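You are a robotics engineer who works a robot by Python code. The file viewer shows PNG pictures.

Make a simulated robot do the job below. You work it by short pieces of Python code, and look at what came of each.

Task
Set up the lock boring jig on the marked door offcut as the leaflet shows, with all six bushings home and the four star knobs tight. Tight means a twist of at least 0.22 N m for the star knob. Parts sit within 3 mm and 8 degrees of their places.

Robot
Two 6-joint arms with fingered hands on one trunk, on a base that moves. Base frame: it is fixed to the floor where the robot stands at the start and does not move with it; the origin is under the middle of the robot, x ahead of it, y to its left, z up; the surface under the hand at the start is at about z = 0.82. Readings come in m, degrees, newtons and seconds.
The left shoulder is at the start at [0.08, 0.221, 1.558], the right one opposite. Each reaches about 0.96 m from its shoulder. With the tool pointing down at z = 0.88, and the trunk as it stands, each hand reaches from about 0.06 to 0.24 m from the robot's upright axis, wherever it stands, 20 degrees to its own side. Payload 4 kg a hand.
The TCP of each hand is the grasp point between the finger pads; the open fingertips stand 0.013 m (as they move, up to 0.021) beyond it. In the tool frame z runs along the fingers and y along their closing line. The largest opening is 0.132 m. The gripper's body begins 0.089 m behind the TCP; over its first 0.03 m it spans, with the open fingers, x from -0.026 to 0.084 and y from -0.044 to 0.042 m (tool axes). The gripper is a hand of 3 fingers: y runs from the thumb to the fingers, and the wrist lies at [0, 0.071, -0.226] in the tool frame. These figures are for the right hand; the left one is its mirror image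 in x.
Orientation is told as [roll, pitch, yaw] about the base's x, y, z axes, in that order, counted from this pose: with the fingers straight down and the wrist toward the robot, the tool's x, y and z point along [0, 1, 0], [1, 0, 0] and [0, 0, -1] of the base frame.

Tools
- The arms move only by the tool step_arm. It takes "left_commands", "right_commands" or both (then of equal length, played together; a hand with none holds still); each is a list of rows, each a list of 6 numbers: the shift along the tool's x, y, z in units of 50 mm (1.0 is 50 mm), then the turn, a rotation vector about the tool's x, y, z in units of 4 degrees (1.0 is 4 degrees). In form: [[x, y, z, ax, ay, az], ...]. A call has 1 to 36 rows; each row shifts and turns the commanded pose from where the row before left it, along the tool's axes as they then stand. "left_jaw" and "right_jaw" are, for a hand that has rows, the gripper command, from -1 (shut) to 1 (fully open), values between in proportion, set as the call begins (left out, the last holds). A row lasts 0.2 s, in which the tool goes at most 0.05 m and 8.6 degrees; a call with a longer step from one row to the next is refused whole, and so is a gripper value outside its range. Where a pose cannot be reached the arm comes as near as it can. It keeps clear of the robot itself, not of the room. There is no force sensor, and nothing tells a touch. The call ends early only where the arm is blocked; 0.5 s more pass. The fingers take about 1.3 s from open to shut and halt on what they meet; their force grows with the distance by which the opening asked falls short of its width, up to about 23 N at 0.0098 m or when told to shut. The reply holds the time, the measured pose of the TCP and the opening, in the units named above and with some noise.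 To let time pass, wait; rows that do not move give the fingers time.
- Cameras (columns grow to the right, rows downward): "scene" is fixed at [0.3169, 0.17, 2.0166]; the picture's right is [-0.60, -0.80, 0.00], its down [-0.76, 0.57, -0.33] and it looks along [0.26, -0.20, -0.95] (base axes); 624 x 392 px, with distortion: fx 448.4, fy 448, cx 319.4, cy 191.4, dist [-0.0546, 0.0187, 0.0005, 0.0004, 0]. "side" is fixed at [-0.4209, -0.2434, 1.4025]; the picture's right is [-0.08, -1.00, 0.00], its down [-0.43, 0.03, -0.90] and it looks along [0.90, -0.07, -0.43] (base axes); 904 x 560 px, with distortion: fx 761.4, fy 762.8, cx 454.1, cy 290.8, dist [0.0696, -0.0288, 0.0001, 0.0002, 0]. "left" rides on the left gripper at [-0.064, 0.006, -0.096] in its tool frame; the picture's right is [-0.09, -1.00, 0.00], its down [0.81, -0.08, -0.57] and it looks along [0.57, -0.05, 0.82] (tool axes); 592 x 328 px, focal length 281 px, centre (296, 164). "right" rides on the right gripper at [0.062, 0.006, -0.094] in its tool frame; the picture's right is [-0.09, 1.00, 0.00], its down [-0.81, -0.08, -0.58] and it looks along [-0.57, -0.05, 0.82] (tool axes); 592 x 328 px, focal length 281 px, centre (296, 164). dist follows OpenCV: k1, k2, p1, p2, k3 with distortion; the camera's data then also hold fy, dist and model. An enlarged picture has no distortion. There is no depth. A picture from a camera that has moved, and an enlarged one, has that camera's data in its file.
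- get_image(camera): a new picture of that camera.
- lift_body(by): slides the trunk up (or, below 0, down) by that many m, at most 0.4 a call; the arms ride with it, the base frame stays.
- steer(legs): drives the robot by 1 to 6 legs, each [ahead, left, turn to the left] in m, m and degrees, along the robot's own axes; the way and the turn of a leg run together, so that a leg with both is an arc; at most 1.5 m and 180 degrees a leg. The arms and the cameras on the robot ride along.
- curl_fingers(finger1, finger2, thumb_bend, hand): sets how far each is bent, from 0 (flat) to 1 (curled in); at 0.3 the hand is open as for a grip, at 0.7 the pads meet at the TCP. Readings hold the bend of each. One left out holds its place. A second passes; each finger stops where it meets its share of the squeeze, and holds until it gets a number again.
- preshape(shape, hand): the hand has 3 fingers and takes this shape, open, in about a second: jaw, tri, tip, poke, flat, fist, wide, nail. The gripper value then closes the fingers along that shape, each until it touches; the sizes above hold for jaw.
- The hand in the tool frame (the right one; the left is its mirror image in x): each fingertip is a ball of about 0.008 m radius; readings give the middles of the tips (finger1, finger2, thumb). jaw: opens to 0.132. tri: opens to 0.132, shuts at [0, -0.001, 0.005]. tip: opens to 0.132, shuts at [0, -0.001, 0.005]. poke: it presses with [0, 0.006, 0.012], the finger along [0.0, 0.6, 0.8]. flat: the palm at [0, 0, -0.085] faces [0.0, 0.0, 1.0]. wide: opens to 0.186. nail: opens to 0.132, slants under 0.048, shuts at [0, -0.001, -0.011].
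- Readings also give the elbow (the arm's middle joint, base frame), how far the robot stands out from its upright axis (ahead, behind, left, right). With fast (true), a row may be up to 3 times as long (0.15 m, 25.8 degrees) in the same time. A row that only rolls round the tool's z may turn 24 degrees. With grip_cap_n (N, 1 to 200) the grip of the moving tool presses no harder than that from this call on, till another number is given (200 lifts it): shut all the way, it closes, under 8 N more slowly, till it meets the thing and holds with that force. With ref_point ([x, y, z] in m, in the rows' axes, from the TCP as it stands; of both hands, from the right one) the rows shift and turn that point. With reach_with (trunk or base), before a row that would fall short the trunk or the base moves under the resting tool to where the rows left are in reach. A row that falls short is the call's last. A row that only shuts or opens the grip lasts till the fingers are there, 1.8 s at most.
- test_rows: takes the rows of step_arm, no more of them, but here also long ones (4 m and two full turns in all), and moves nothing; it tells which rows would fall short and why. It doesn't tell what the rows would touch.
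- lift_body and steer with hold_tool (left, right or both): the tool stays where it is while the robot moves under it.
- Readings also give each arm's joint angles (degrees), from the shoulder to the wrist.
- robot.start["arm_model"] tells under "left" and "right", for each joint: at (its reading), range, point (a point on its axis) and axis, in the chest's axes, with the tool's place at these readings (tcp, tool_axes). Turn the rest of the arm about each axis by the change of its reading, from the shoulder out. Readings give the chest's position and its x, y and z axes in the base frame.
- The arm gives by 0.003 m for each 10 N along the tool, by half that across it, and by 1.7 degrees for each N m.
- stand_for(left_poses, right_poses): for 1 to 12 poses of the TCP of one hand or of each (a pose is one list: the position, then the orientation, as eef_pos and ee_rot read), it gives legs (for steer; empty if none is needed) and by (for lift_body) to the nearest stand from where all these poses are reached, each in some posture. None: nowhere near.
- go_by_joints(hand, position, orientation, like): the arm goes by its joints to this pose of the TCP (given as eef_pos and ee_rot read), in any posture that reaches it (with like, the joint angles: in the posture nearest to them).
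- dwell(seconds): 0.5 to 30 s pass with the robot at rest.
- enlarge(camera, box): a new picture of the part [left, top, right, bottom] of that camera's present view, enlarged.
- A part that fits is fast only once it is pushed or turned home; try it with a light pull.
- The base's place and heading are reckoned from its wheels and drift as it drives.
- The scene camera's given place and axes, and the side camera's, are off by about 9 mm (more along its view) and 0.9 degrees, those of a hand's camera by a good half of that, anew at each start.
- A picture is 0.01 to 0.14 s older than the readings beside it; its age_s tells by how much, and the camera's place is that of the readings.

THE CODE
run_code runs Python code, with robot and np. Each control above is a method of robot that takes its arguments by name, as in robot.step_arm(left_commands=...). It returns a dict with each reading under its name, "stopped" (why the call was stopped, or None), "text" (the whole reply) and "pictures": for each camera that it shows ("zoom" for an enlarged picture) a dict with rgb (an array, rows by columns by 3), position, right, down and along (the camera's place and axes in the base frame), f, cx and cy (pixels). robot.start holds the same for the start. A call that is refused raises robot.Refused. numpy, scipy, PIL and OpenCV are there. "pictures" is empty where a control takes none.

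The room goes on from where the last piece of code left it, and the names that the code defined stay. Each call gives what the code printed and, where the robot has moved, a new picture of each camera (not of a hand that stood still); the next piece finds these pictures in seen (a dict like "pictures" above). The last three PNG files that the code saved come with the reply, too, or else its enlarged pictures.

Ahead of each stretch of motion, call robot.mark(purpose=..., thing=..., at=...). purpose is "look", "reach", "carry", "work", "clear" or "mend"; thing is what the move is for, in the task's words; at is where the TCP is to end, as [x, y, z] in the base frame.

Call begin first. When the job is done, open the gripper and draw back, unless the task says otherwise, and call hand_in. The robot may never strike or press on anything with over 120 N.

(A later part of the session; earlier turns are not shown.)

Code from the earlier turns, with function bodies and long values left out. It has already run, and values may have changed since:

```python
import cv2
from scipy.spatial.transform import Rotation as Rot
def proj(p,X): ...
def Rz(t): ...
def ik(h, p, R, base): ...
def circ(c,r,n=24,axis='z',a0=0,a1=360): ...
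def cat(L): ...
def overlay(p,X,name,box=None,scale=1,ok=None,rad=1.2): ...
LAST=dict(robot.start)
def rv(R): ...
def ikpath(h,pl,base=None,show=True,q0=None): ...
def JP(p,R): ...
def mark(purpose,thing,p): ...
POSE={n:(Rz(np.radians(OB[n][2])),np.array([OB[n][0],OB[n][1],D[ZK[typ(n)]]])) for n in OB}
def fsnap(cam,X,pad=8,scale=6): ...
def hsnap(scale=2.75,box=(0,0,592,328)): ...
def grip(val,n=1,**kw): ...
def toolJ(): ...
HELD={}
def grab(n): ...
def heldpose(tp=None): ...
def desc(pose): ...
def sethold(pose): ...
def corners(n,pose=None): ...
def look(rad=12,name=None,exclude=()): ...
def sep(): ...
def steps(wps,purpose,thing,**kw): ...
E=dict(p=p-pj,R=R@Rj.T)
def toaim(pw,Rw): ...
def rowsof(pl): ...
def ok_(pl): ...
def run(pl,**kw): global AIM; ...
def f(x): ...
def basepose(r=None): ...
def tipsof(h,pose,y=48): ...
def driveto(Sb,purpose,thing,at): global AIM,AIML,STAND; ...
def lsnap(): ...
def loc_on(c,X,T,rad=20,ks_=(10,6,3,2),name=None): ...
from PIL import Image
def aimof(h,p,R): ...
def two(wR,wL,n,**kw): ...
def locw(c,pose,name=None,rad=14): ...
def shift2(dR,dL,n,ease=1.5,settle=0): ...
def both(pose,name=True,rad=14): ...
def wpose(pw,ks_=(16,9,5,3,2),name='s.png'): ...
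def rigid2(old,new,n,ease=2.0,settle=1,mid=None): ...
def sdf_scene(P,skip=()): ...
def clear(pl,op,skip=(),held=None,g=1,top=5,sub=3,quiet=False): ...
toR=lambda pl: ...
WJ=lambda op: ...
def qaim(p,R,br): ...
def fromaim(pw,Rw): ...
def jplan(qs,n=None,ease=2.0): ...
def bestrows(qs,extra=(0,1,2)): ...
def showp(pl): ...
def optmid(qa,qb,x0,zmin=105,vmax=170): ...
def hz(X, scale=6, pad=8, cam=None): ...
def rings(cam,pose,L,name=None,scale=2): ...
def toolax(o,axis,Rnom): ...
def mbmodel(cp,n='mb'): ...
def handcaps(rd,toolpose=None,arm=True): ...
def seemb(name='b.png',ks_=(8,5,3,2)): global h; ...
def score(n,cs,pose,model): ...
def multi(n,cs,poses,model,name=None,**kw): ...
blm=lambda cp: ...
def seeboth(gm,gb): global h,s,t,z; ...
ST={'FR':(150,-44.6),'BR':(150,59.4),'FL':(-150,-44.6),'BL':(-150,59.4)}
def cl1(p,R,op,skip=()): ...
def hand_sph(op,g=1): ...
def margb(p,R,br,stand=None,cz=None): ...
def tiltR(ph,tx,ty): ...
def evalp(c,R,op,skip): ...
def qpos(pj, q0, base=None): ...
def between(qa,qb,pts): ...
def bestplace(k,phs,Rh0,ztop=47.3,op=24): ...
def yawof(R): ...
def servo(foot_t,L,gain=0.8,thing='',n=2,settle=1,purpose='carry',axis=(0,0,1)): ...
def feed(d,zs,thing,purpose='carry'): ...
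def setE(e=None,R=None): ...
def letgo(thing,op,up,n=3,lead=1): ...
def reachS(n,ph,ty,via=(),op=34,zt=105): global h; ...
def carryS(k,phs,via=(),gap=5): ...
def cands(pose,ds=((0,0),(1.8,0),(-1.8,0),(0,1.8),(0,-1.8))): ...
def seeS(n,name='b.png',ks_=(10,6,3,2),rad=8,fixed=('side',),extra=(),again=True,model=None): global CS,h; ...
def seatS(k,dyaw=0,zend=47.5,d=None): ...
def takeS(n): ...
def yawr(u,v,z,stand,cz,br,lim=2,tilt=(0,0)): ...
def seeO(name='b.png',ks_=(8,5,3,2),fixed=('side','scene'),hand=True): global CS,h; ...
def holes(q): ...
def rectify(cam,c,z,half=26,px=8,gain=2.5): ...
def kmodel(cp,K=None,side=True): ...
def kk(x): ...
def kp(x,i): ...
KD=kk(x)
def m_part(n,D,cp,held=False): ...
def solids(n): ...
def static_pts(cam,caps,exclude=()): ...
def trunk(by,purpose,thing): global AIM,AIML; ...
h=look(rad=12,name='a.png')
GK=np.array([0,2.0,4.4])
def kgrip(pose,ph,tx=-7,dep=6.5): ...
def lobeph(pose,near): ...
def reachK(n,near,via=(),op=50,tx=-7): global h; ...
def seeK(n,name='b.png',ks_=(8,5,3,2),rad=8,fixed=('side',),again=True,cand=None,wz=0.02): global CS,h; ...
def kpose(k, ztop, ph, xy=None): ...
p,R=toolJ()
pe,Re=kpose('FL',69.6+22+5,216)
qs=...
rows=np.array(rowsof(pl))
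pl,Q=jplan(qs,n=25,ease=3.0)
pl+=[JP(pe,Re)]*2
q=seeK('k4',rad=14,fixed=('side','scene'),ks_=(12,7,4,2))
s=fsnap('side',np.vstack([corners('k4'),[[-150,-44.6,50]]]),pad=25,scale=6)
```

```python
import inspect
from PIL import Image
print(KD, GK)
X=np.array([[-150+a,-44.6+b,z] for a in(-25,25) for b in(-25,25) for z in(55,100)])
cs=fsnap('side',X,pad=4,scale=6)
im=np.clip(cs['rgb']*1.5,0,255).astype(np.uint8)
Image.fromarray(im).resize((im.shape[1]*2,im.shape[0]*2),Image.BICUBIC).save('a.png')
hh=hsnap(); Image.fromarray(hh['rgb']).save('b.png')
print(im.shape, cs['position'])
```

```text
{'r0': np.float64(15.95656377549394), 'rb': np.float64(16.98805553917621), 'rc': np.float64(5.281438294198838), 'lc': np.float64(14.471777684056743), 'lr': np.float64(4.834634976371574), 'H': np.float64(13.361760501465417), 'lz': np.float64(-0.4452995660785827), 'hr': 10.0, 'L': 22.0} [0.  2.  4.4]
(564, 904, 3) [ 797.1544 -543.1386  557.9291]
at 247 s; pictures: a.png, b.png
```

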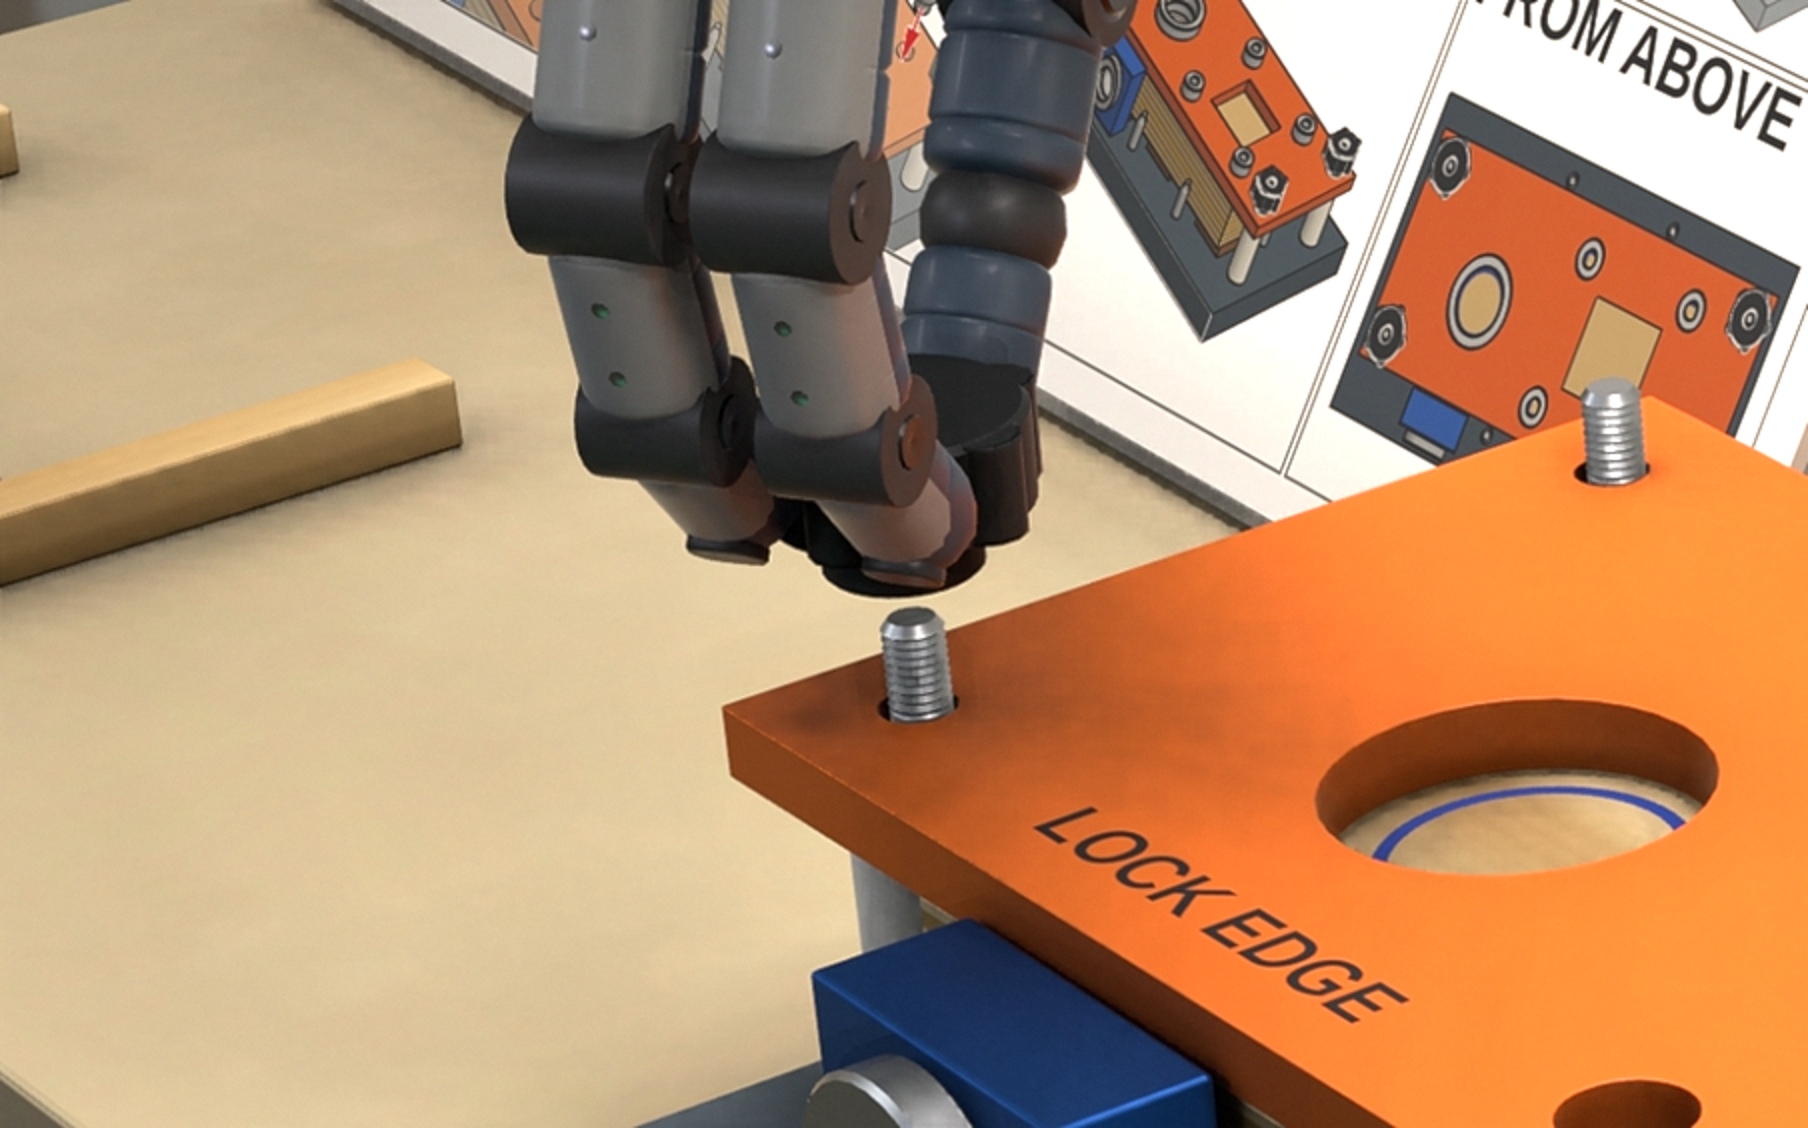

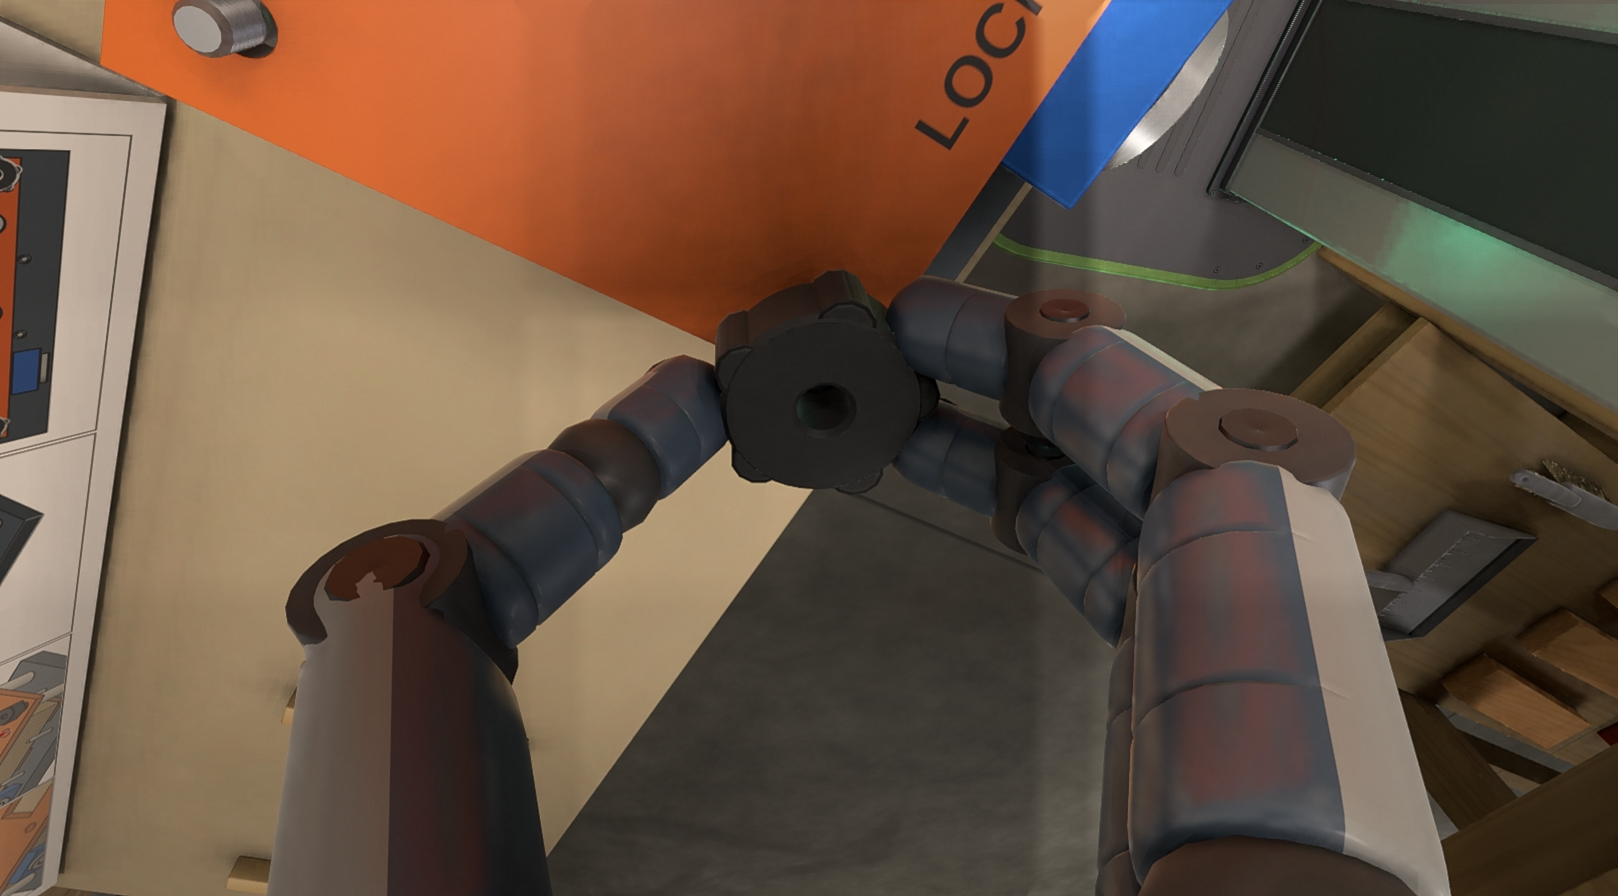

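```python
Rk,ok0=POSE['k4']; print(desc(POSE['k4']))
a=np.radians(np.arange(0,360,15))
hub=ok0+(np.c_[10*np.cos(a),10*np.sin(a),-22+0*a])@Rk.T
st=np.c_[-150+4*np.cos(a),-44.6+4*np.sin(a),68.5+0*a]
st2=np.c_[-150+2.9*np.cos(a),-44.6+2.9*np.sin(a),69.6+0*a]
X=np.vstack([hub,st,st2])
c2=dict(cs,rgb=np.clip(cs['rgb']*1.6,0,255).astype(np.uint8))
overlay(c2,X,'a.png','auto',5,rad=2)
print(HELD, toolJ(), E)
```

```text
at [-151.29  -43.51   97.73] tilt/yaw(deg about u,v,z) [ -1.33  -0.58 -54.24]
{'n': 'k4', 'R': array([[-0.0034,  1.    ,  0.0066],
       [ 0.9965,  0.0028,  0.084 ],
       [ 0.084 ,  0.0069, -0.9964]]), 't': array([ 1.1312,  1.5474, -1.3723])} (array([-153.0418,  -43.05  ,   96.2166]), array([[ 0.8095,  0.5847,  0.0531],
       [ 0.587 , -0.8047, -0.0883],
       [-0.0089,  0.1027, -0.9947]])) {'p': array([-1.0789,  0.5509,  0.645 ]), 'R': array([[ 0.9999, -0.0053, -0.0137],
       [ 0.0054,  1.    ,  0.0065],
       [ 0.0136, -0.0066,  0.9999]])}
at 247 s; pictures: a.png
```

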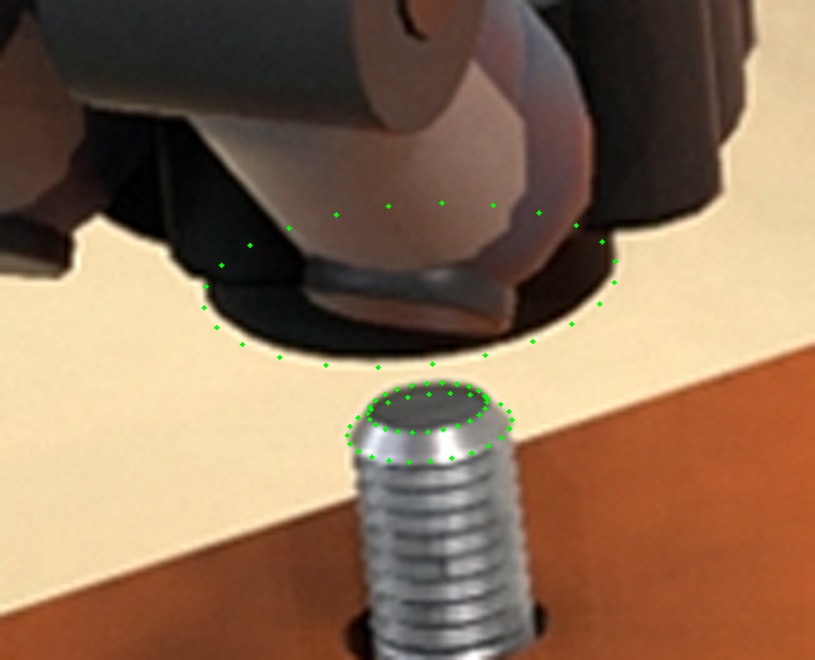

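```python
def kmodel2(cp,K=None):
    L=kmodel(cp,K); az=np.degrees(np.arctan2(cp[1],cp[0])); low=cp[2]<2.2*np.hypot(cp[0],cp[1])
    if low and np.linalg.norm(cp)>400: return cat([L,circ((0,0,-22),9.85,16,'z',az-85,az+85)])
    return L
def sidepic(k,name='a.png',gain=1.6,dots=None,z=(55,95),r=24,scale=2):
    X=np.array([[ST[k][0]+a,ST[k][1]+b,z_] for a in(-r,r) for b in(-r,r) for z_ in z]); c=fsnap('side',X,pad=2,scale=6); c['raw']=c['rgb']; c['rgb']=np.clip(c['rgb']*gain,0,255).astype(np.uint8)
    uv=proj(c,X); box=(*np.maximum(uv.min(0),0),*uv.max(0)); im=overlay(c,X[:0] if dots is None else dots,None,box,scale,rad=1.5) if dots is not None else overlay(c,X[:1]+1000,None,box,scale)
    if name: Image.fromarray(im).save(name)
    return c,im
def hubdots(pose):
    a=np.radians(np.arange(0,360,15)); return np.vstack([pose[1]+np.c_[9.85*np.cos(a),9.85*np.sin(a),-22+0*a]@pose[0].T,pose[1]+np.c_[16*np.cos(a),16*np.sin(a),0*a]@pose[0].T])
servo((*ST['FL'],68.8),22,0.75,'star knob',n=3,settle=2)
c,im=sidepic('FL',dots=hubdots(POSE['k4']),scale=3); print(desc(POSE['k4']),sep())
```

```text
t=247.9 right jig [-151.8  -43.7   90.4] err(jig mm) [0.3 0.3 1.1] rot err [ 0.12  0.55 -0.21] w 0.0283 tips [[11.8, 19.9, 4.8], [-12.1, 19.5, 4.6], [0.7, -22.6, 4.1]] q [ -36.6    6.5   81.4  -14.1  -54.6 -155.4] chest 1.5833 stopped None
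at [-150.33  -44.46   90.8 ] tilt/yaw(deg about u,v,z) [  0.     0.   -54.24] 42.3
at 248 s; pictures: scene, right, side, a.png
```

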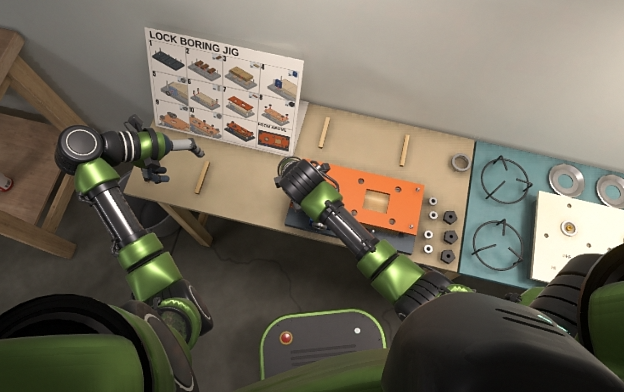

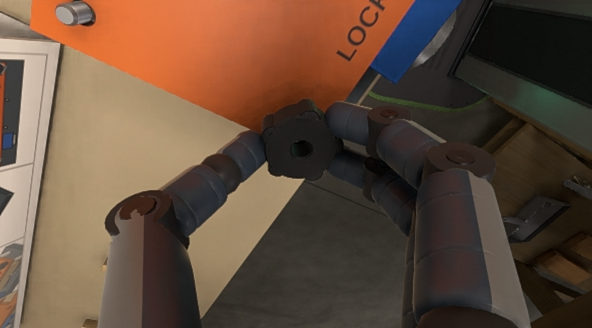

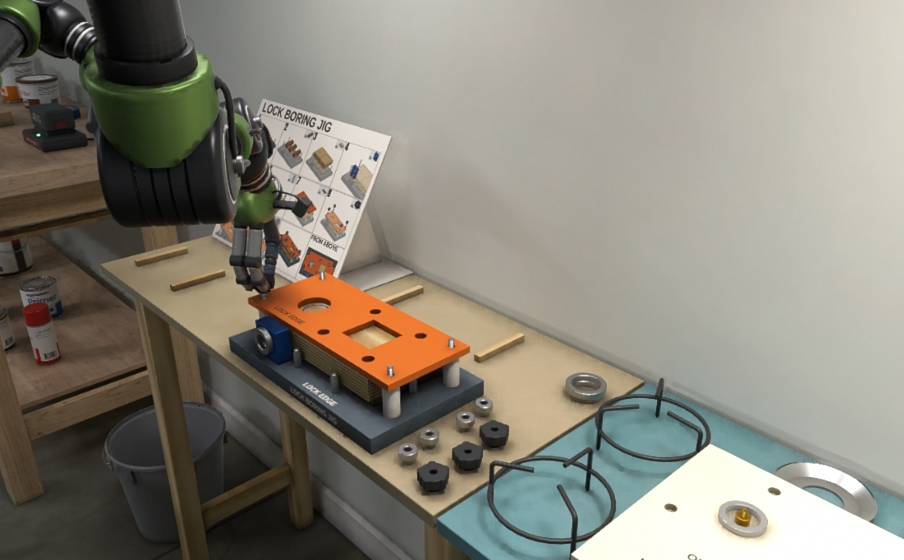

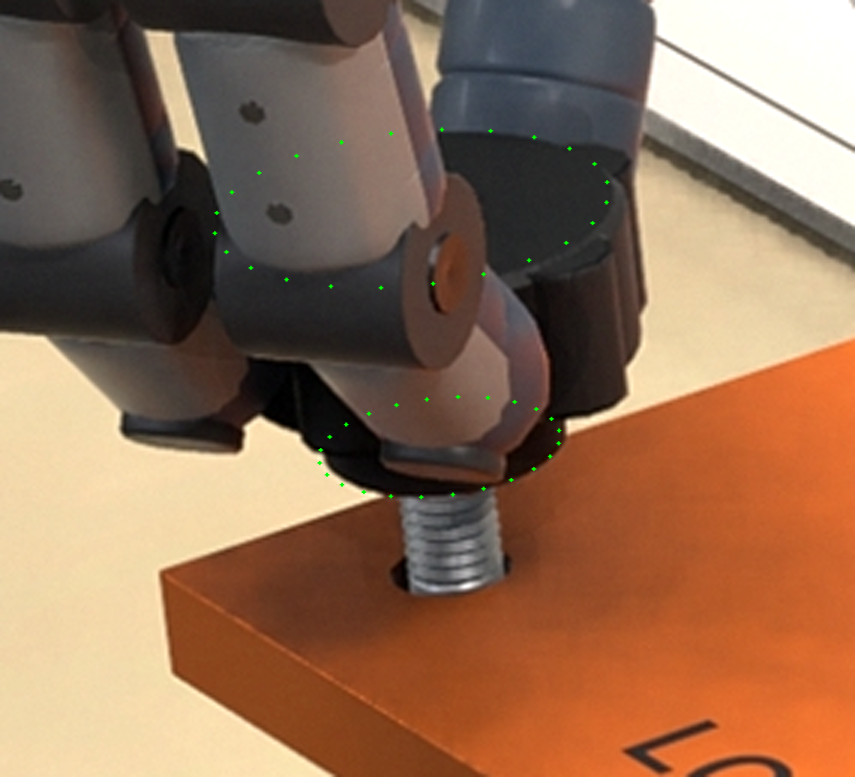

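```python
feed((0,0),[1.5,3,3],'star knob')
c,im=sidepic('FL',dots=hubdots(POSE['k4']),scale=3); print(desc(POSE['k4']),sep())
```

```text
t=248.9 right jig [-150.9  -44.    87.9] err(jig mm) [ 1.2 -0.1  1.6] rot err [ 0.2   0.61 -0.21] w 0.0283 tips [[11.8, 19.9, 4.8], [-12.1, 19.5, 4.6], [0.7, -22.6, 4.1]] q [ -36.5    6.4   81.1  -14.2  -54.1 -155.3] chest 1.5833 stopped None
at [-150.33  -44.46   87.8 ] tilt/yaw(deg about u,v,z) [  0.     0.   -54.24] 42.3
at 249 s; pictures: scene, side, a.png
```

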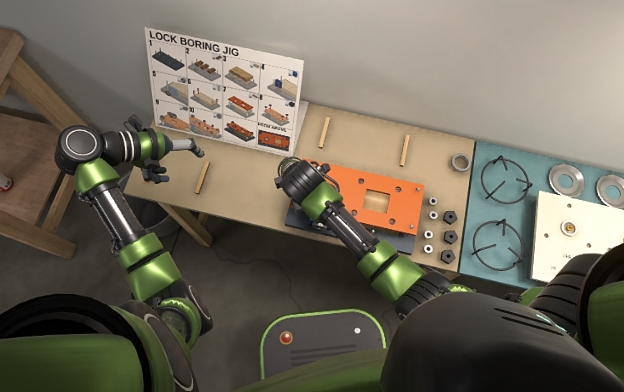

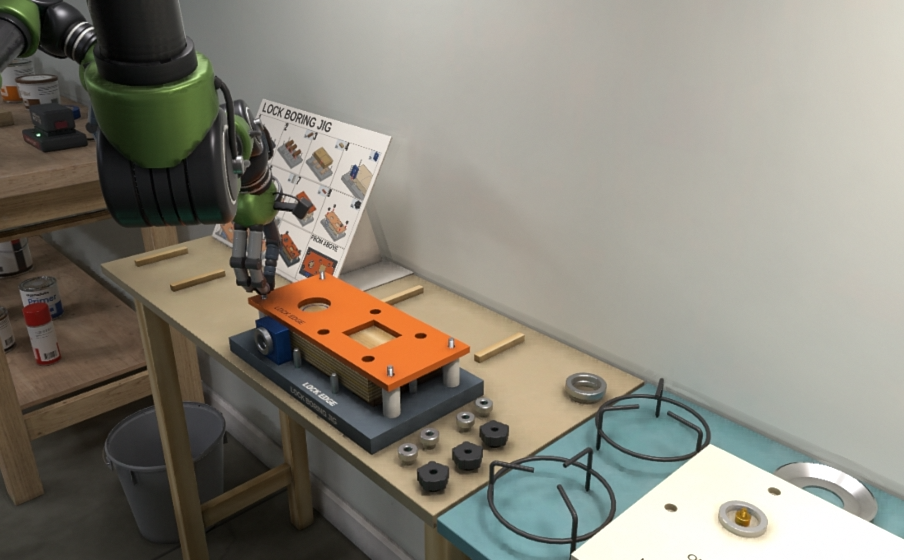

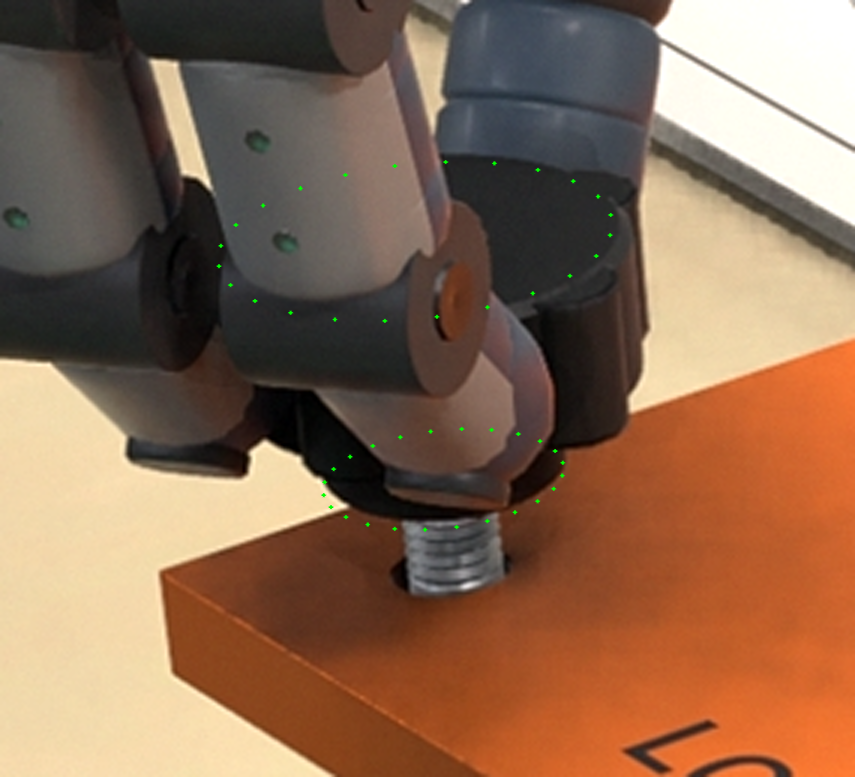

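```python
def hubz(k,c=None,z0=None,quiet=False):
    # height of the hub's lower rim on stud k from the side picture, with the knob taken as centred
    c=c or sidepic(k,None)[0]; cp=c['position']; az=np.degrees(np.arctan2(cp[1]-ST[k][1],cp[0]-ST[k][0])); g=cv2.GaussianBlur(c['raw'].astype(np.float32).max(2),(0,0),1.0); zs=np.arange(56,72,0.05); sc=[]
    from scipy.ndimage import map_coordinates
    a=np.radians(az+np.linspace(-60,60,41))
    for z in zs:
        P=np.c_[ST[k][0]+9.85*np.cos(a),ST[k][1]+9.85*np.sin(a),z+0*a]; u1=proj(c,P+[0,0,0.3]); u2=proj(c,P-[0,0,0.3])
        sc.append(np.mean(map_coordinates(g,(u2.T[::-1]-0.5),order=1)-map_coordinates(g,(u1.T[::-1]-0.5),order=1)))
    sc=np.array(sc); i=sc.argmax()
    if not quiet: print('hub bottom z %.2f (score %.0f)'%(zs[i],sc[i]))
    return zs[i]
hubz('FL',c)
feed((0.2,0),[1,2,2],'star knob','work')
c,im=sidepic('FL',dots=hubdots(POSE['k4']),scale=3); print(desc(POSE['k4']),sep()); hubz('FL',c)
```

```text
hub bottom z 66.80 (score 22)
t=249.8 right jig [-151.4  -42.8   85. ] err(jig mm) [0.5 1.2 0.7] rot err [ 0.2   0.61 -0.21] w 0.0283 tips [[11.8, 19.9, 4.8], [-12.1, 19.5, 4.6], [0.7, -22.6, 4.1]] q [ -36.6    6.6   80.4  -14.3  -53.6 -155.1] chest 1.5833 stopped None
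at [-150.13  -44.46   85.8 ] tilt/yaw(deg about u,v,z) [  0.     0.   -54.24] 42.3
hub bottom z 63.85 (score 17)
at 250 s; pictures: scene, right, side, a.png
```

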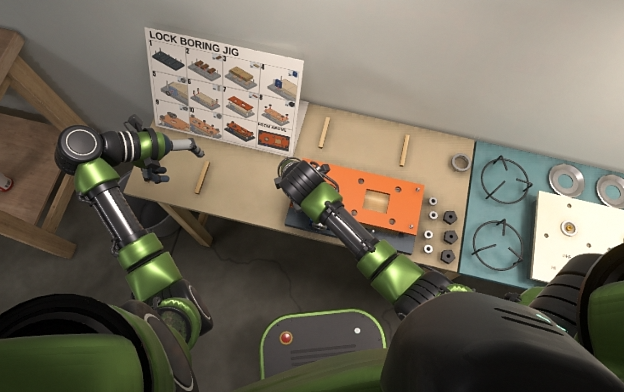

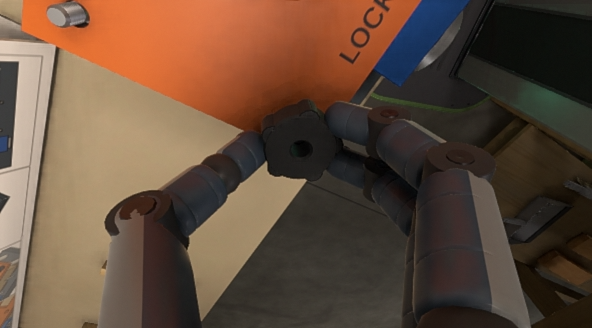

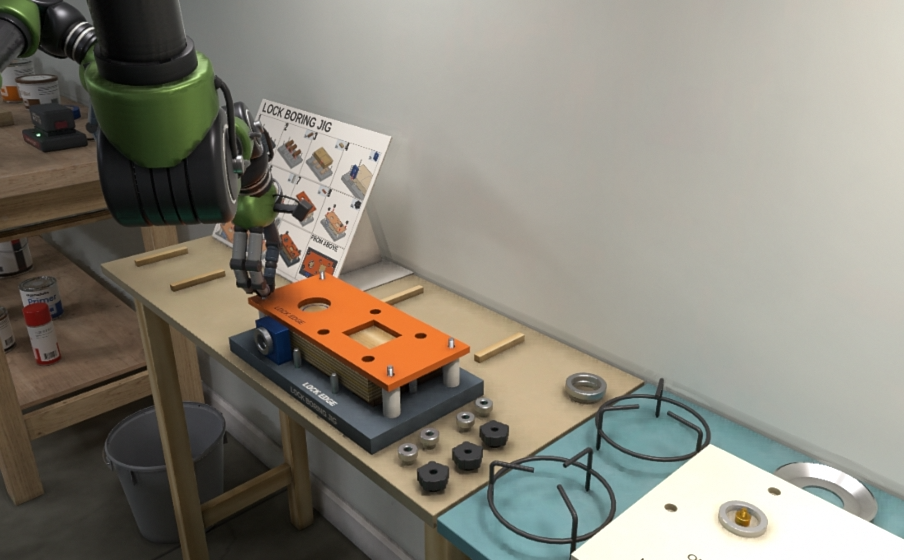

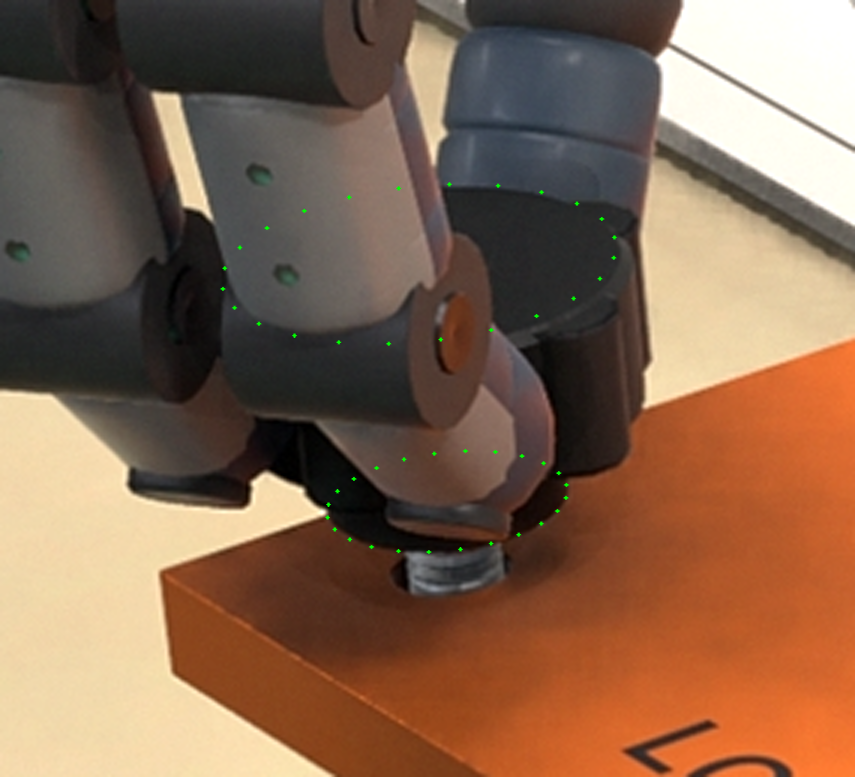

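```python
feed((0.0,0),[1.5,3,4,4],'star knob','work')
c,im=sidepic('FL',dots=hubdots(POSE['k4']),scale=3); print(desc(POSE['k4']),sep()); hubz('FL',c)
```

```text
t=250.8 right jig [-151.1  -43.5   82.1] err(jig mm) [0.8 0.5 1.8] rot err [ 0.2   0.61 -0.21] w 0.0277 tips [[12.1, 20.5, 5.5], [-11.9, 19.0, 4.8], [0.2, -22.0, 2.0]] q [ -36.5    6.8   79.8  -14.3  -53.2 -155.1] chest 1.5826 stopped None
at [-150.13  -44.46   81.8 ] tilt/yaw(deg about u,v,z) [  0.     0.   -54.24] 41.75
hub bottom z 62.90 (score 14)
at 251 s; pictures: scene, side, a.png
```

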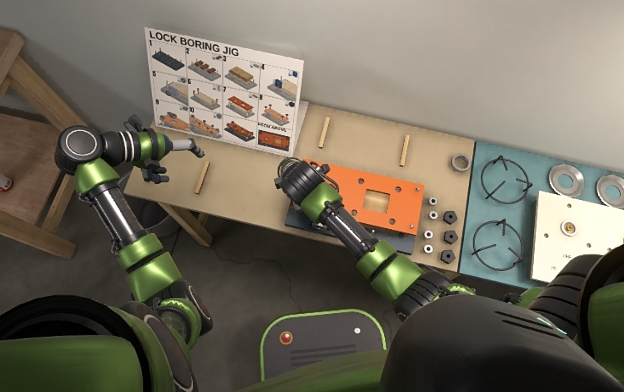

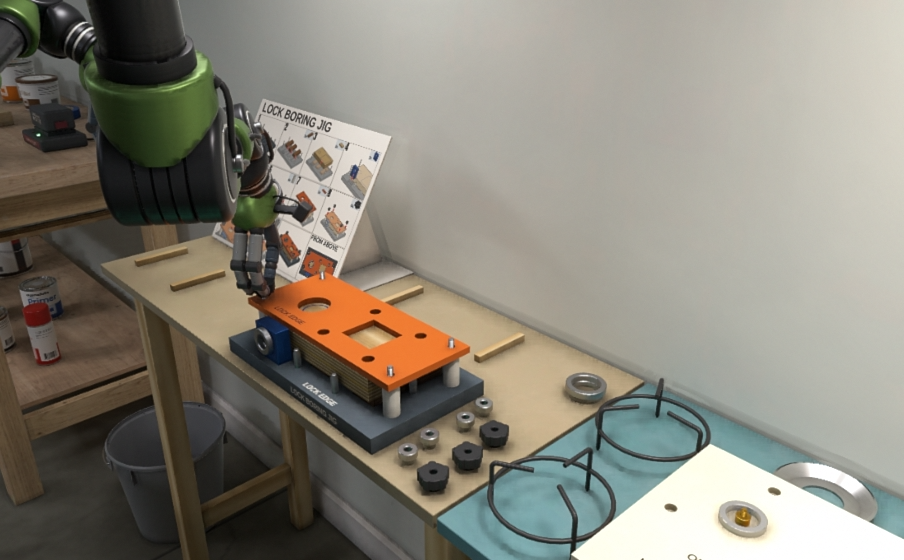

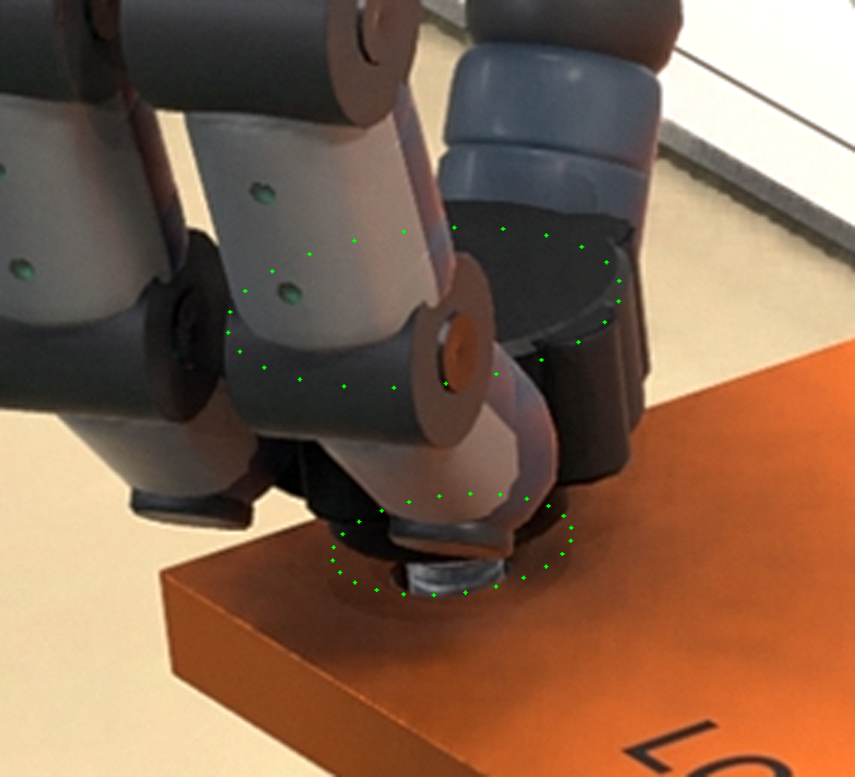

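```python
GC=np.array([0.4,0.6,5.0]); ES=(0.2,0.0,-1.0)
def spose(k,zg,ph,tx,ty=0):
    R=tiltR(ph,tx,ty); return np.r_[ST[k],zg]-R@GC,R
def prof(total,vmax,ramp=3):
    # eased steps that add up to total
    n=1
    while True:
        w=np.minimum(np.minimum(np.arange(1,n+1),np.arange(n,0,-1))/(ramp+0.0),1.0)
        if w.sum()*vmax>=abs(total)-1e-6: return np.cumsum(w)/w.sum()
        n+=1
def cur(k):
    p,R=toolJ(); g=p+R@GC; x=R[:,0]; 
    best=min(((np.linalg.norm(rv(tiltR(ph,-6,0).T@R)),ph) for ph in np.arange(-180,180,0.5))); return g,best[1]
setE(ES); print(cur('FL'),np.degrees(rv(tiltR(216,0,0).T@toolJ()[1])))
def txf(ph,base=-6.0,extra=-2.0,c=48,w=70): return base+extra*np.exp(-((ph-c)/w)**2)
def stroke(k,ph0,ph1,z0,z1,vmax=14,tx=txf,blend=4,ramp=3):
    f=prof(ph1-ph0,vmax,ramp); p,R=toolJ(); p0,R0=spose(k,z0,ph0,tx(ph0)); dp=R0.T@(p-p0); dr=rv(R0.T@R); W=[]
    for i,t in enumerate(f):
        ph=ph0+t*(ph1-ph0); pp,RR=spose(k,z0+t*(z1-z0),ph,tx(ph)); b=max(0,1-(i+1)/blend)
        W.append((pp+b*(R0@dp),RR@Rot.from_rotvec(b*dr).as_matrix()))
    return W
g,_=cur('FL'); W=stroke('FL',216,-72,g[2],g[2]-0.6)
pl=[JP(*a) for a in W]; print(len(pl)); ikpath('right',pl,show=True); print(robot.test_rows(right_commands=rowsof(pl))['text']); clear(pl,30,skip=('k4',))
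```

```text
(array([-149.7106,  -45.0419,   73.705 ]), np.float64(-144.0)) [-4.0032  0.0992  0.0016]
23
right 23 rows; q min [ -40.    7.   58.  -34. -112. -150.] max [-29.  23.  78.  34. -54. 113.] step 15.0 unreach 0
every row is in reach
right fingertips at the last pose, as now bent (base frame): [[0.625, -0.047, 0.92], [0.605, -0.033, 0.92], [0.638, -0.005, 0.918]]
clear [('o', (5.2, 12.0, [0, -24, 4])), ('stud2', (12.3, 0.0, [0, -24, 4])), ('w', (15.5, 10.3, [0, -24, 4])), ('S3', (18.3, 11.7, [0, -24, 4])), ('bl', (21.9, 11.0, [0, -24, 4]))]
at 251 s; pictures: scene, side
```

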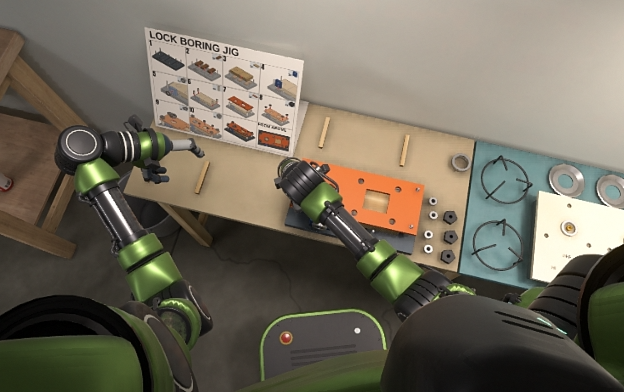

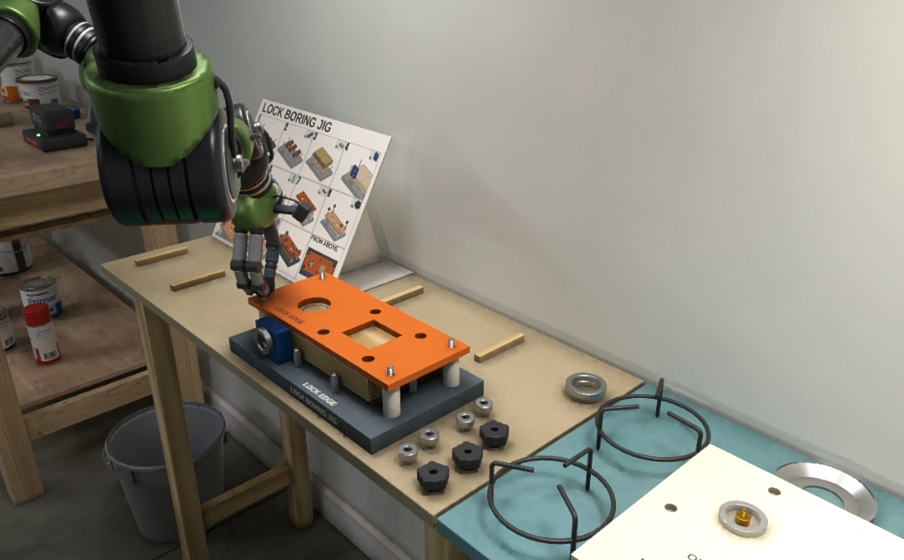

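```python
def txf(ph,base=-5.5,extra=-2.0,c=48,w=70): return base+extra*np.exp(-((ph-c)/w)**2)
W=stroke('FL',216,-72,g[2],g[2]-0.6,tx=txf,blend=6)
r=steps(W,'work','star knob',fast=True)
c,im=sidepic('FL',scale=3); print(sep()); hubz('FL',c)
hh=hsnap(); Image.fromarray(np.clip(hh['rgb'][150:650,500:1150]*1.8,0,255).astype(np.uint8)).save('b.png')
```

```text
t=256.1 right jig [-151.2  -44.8   80. ] err(jig mm) [-0.3  0.5  1.9] rot err [-0.13  0.07 -0.37] w 0.0268 tips [[12.1, 20.5, 5.5], [-11.9, 19.0, 4.8], [-0.2, -20.4, 3.8]] q [-29.4  10.6  74.9  31.4 -69.3 113.6] chest 1.5825 stopped None
40.150000000000006
hub bottom z 62.15 (score 10)
at 256 s; pictures: scene, right, side, a.png, b.png
```

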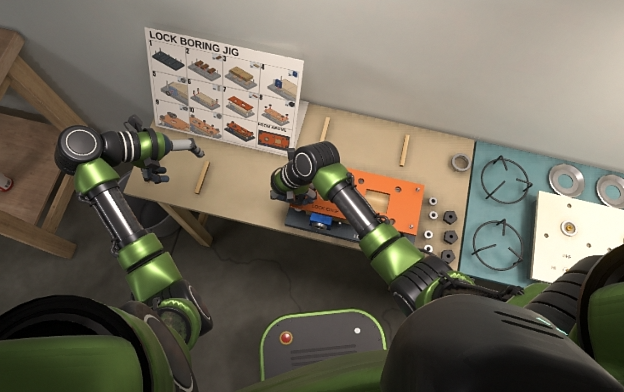

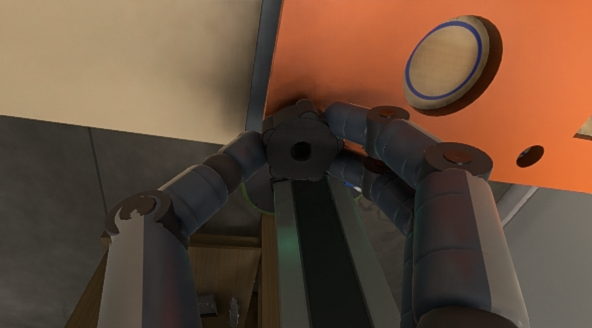

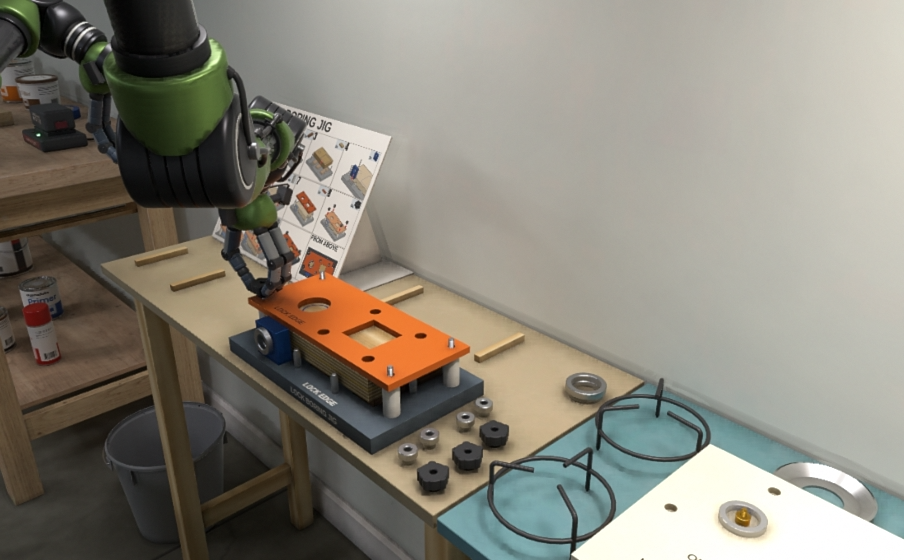

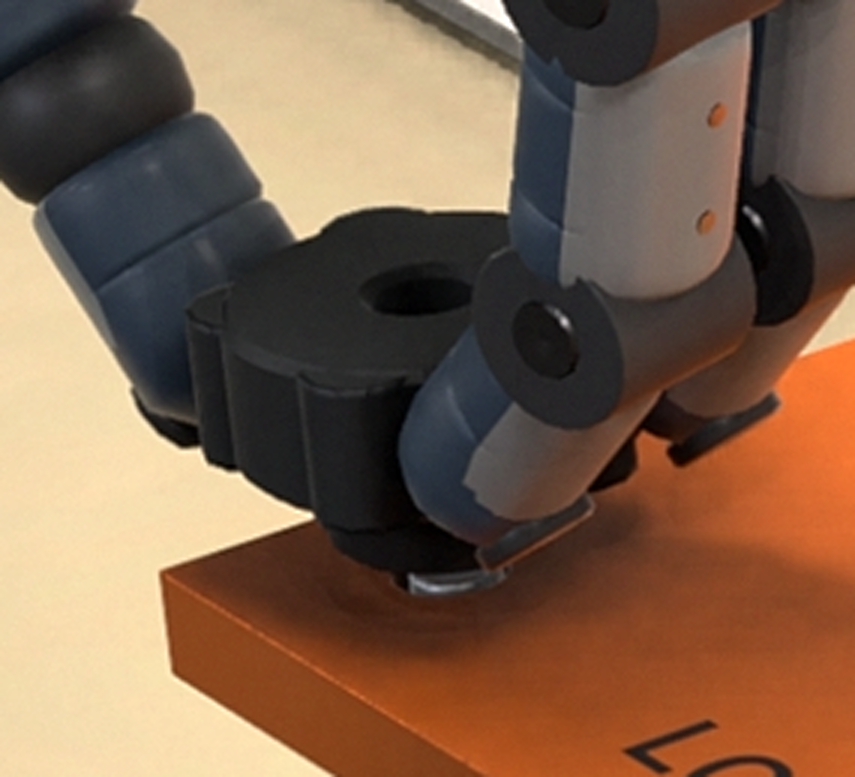

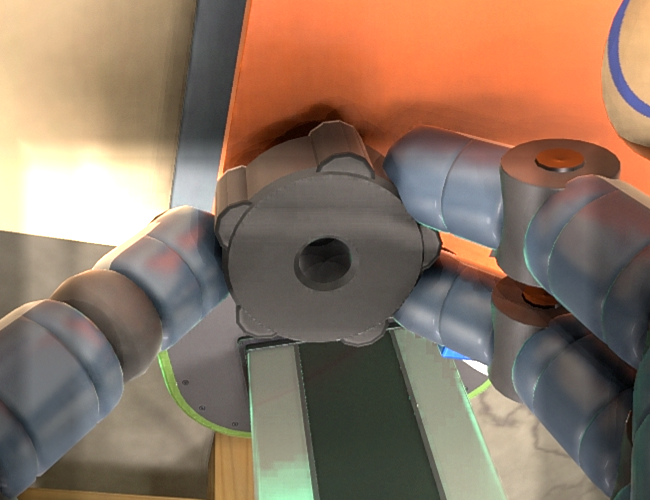

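```python
def kfit(n,k,z,yaw,name='a.png',cams=('side',),hand=False,dz=(0,-0.7,0.7),dy=(0,),wxy=4):
    global CS
    g0=(Rz(np.radians(yaw)),np.r_[ST[k],z]); POSE[n]=g0; X=corners(n)
    CS=[fsnap(c,X,pad=6,scale=6) for c in cams]
    if hand:
        hh=hsnap(); CS.append(hz(X,scale=4,pad=6,cam=hh))
    CS=[dict(c,rgb=np.clip(c['rgb']*2.2,0,255).astype(np.uint8)) for c in CS]
    q=multi(n,CS,[(Rz(np.radians(yaw+b)),np.r_[ST[k],z+a]) for a in dz for b in dy],kmodel2,name,ks_=(8,5,3,2),w=(wxy,wxy,0.1,0.3,0.3,0.01)); POSE[n]=q; return q
HELD.clear()
q=kfit('k4','FL',84.1,-54.2-288)
```

```text
[np.float64(0.68), np.float64(0.68), np.float64(0.63)]
k4 at [-149.94  -44.24   83.37] tilt/yaw(deg about u,v,z) [ 0.18  0.04 21.4 ] ['39/57 med 0.37'] sd [ 0.22  0.13  0.12  2.6   2.69 12.45]
at 256 s; pictures: a.png
```

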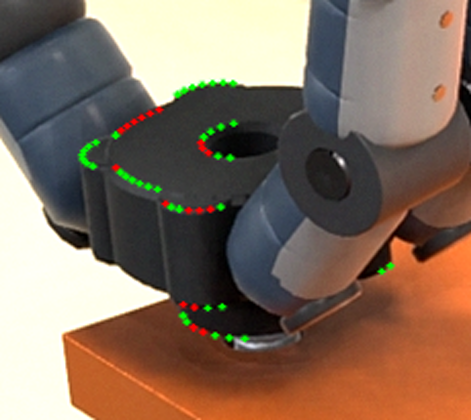

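```python
def back(k,ph0,ph1,z1,op=50,vmax=22):
    g,_=cur(k); p,R=toolJ(); W=[(p,R)]+stroke(k,ph0,ph1,g[2],z1,vmax=vmax,tx=txf,ramp=3)
    return steps(W,'reach','star knob',fast=True,right_jaw=WJ(op))
def turn(k,ph0,ph1,dz,vmax=18,cap=15,lead=2,op=16):
    g,_=cur(k); p,R=toolJ(); W=[(p,R)]*lead+stroke(k,ph0,ph1,g[2],g[2]-dz,vmax=vmax,tx=txf,ramp=3)
    return steps(W,'work','star knob',fast=True,right_jaw=WJ(op),grip_cap_n=cap)
r=back('FL',-72,216,76.5)
q=kfit('k4','FL',83.4,21.4,name='b.png')
hh=hsnap(); Image.fromarray(np.clip(hh['rgb'][150:650,500:1150]*1.8,0,255).astype(np.uint8)).save('c.png')
```

```text
t=260.9 right jig [-150.5  -44.8   83.9] err(jig mm) [ 0.5 -0.9  2.4] rot err [-0.25  0.19 -0.59] w 0.0497 tips [[12.4, 33.3, 4.6], [-11.9, 32.8, 5.0], [-0.2, -33.7, 4.6]] q [ -36.2    7.4   79.4  -13.2  -54.6 -155.7] chest 1.5836 stopped None
[np.float64(0.8), np.float64(0.78), np.float64(0.78)]
k4 at [-149.96  -44.5    83.7 ] tilt/yaw(deg about u,v,z) [ 0.08  1.18 20.12] ['32/41 med 0.33'] sd [ 0.22  0.13  0.13  3.21  2.65 11.67]
at 261 s; pictures: scene, right, side, b.png, c.png
```

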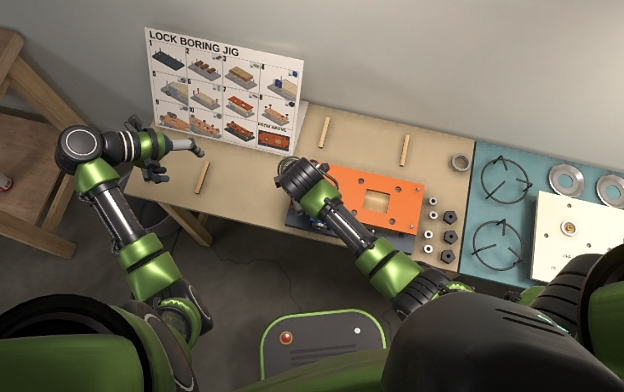

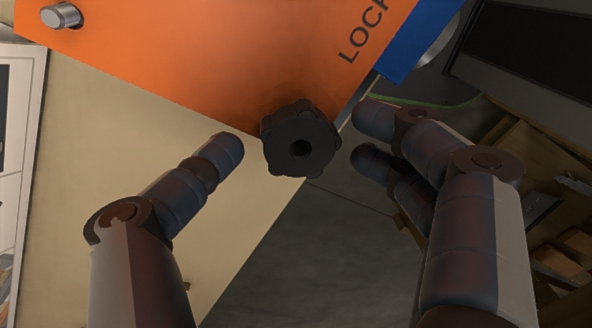

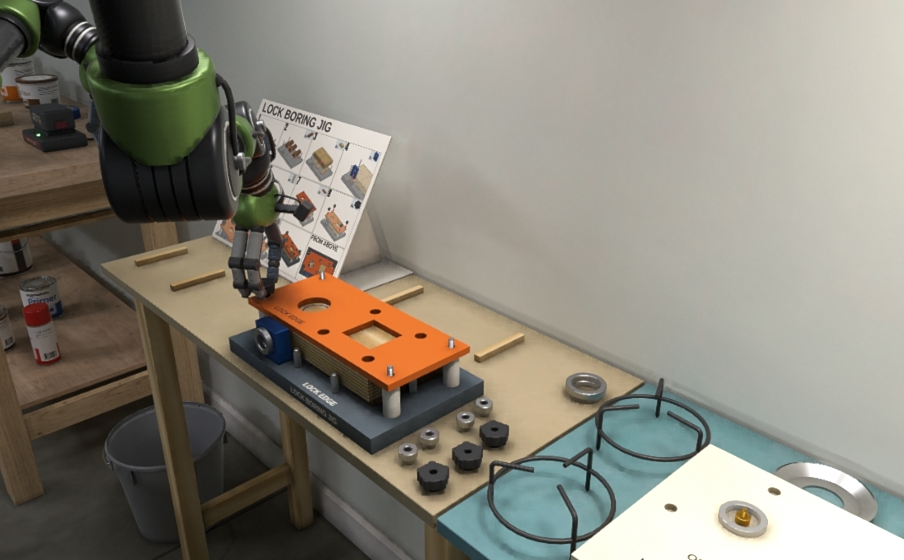

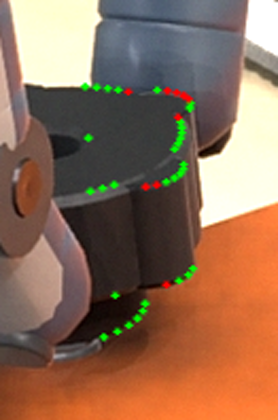

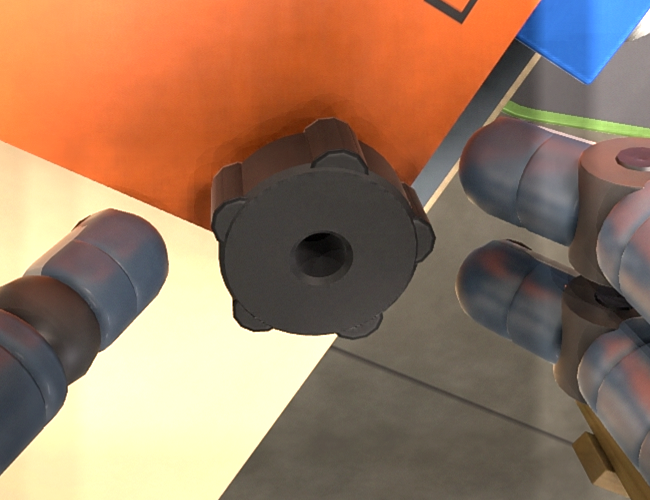

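```python
r=turn('FL',216,-72,1.3)
q=kfit('k4','FL',82.5,21.4,name='a.png')
hh=hsnap(); Image.fromarray(np.clip(hh['rgb'][150:650,500:1150]*1.8,0,255).astype(np.uint8)).save('c.png')
```

```text
t=266.1 right jig [-150.9  -44.9   81. ] err(jig mm) [0.  0.4 0.8] rot err [-0.25  0.13 -0.18] w 0.0265 tips [[12.0, 19.8, 4.7], [-12.6, 21.2, 4.5], [-0.2, -21.2, 3.6]] q [-29.4  10.8  74.7  31.6 -69.5 113.5] chest 1.5836 stopped None
[np.float64(0.85), np.float64(0.84), np.float64(0.82)]
k4 at [-150.    -44.3    82.57] tilt/yaw(deg about u,v,z) [ 0.44 -0.96 25.82] ['45/55 med 0.34'] sd [ 0.23  0.12  0.12  2.6   2.65 12.85]
at 266 s; pictures: scene, right, side, a.png, c.png
```

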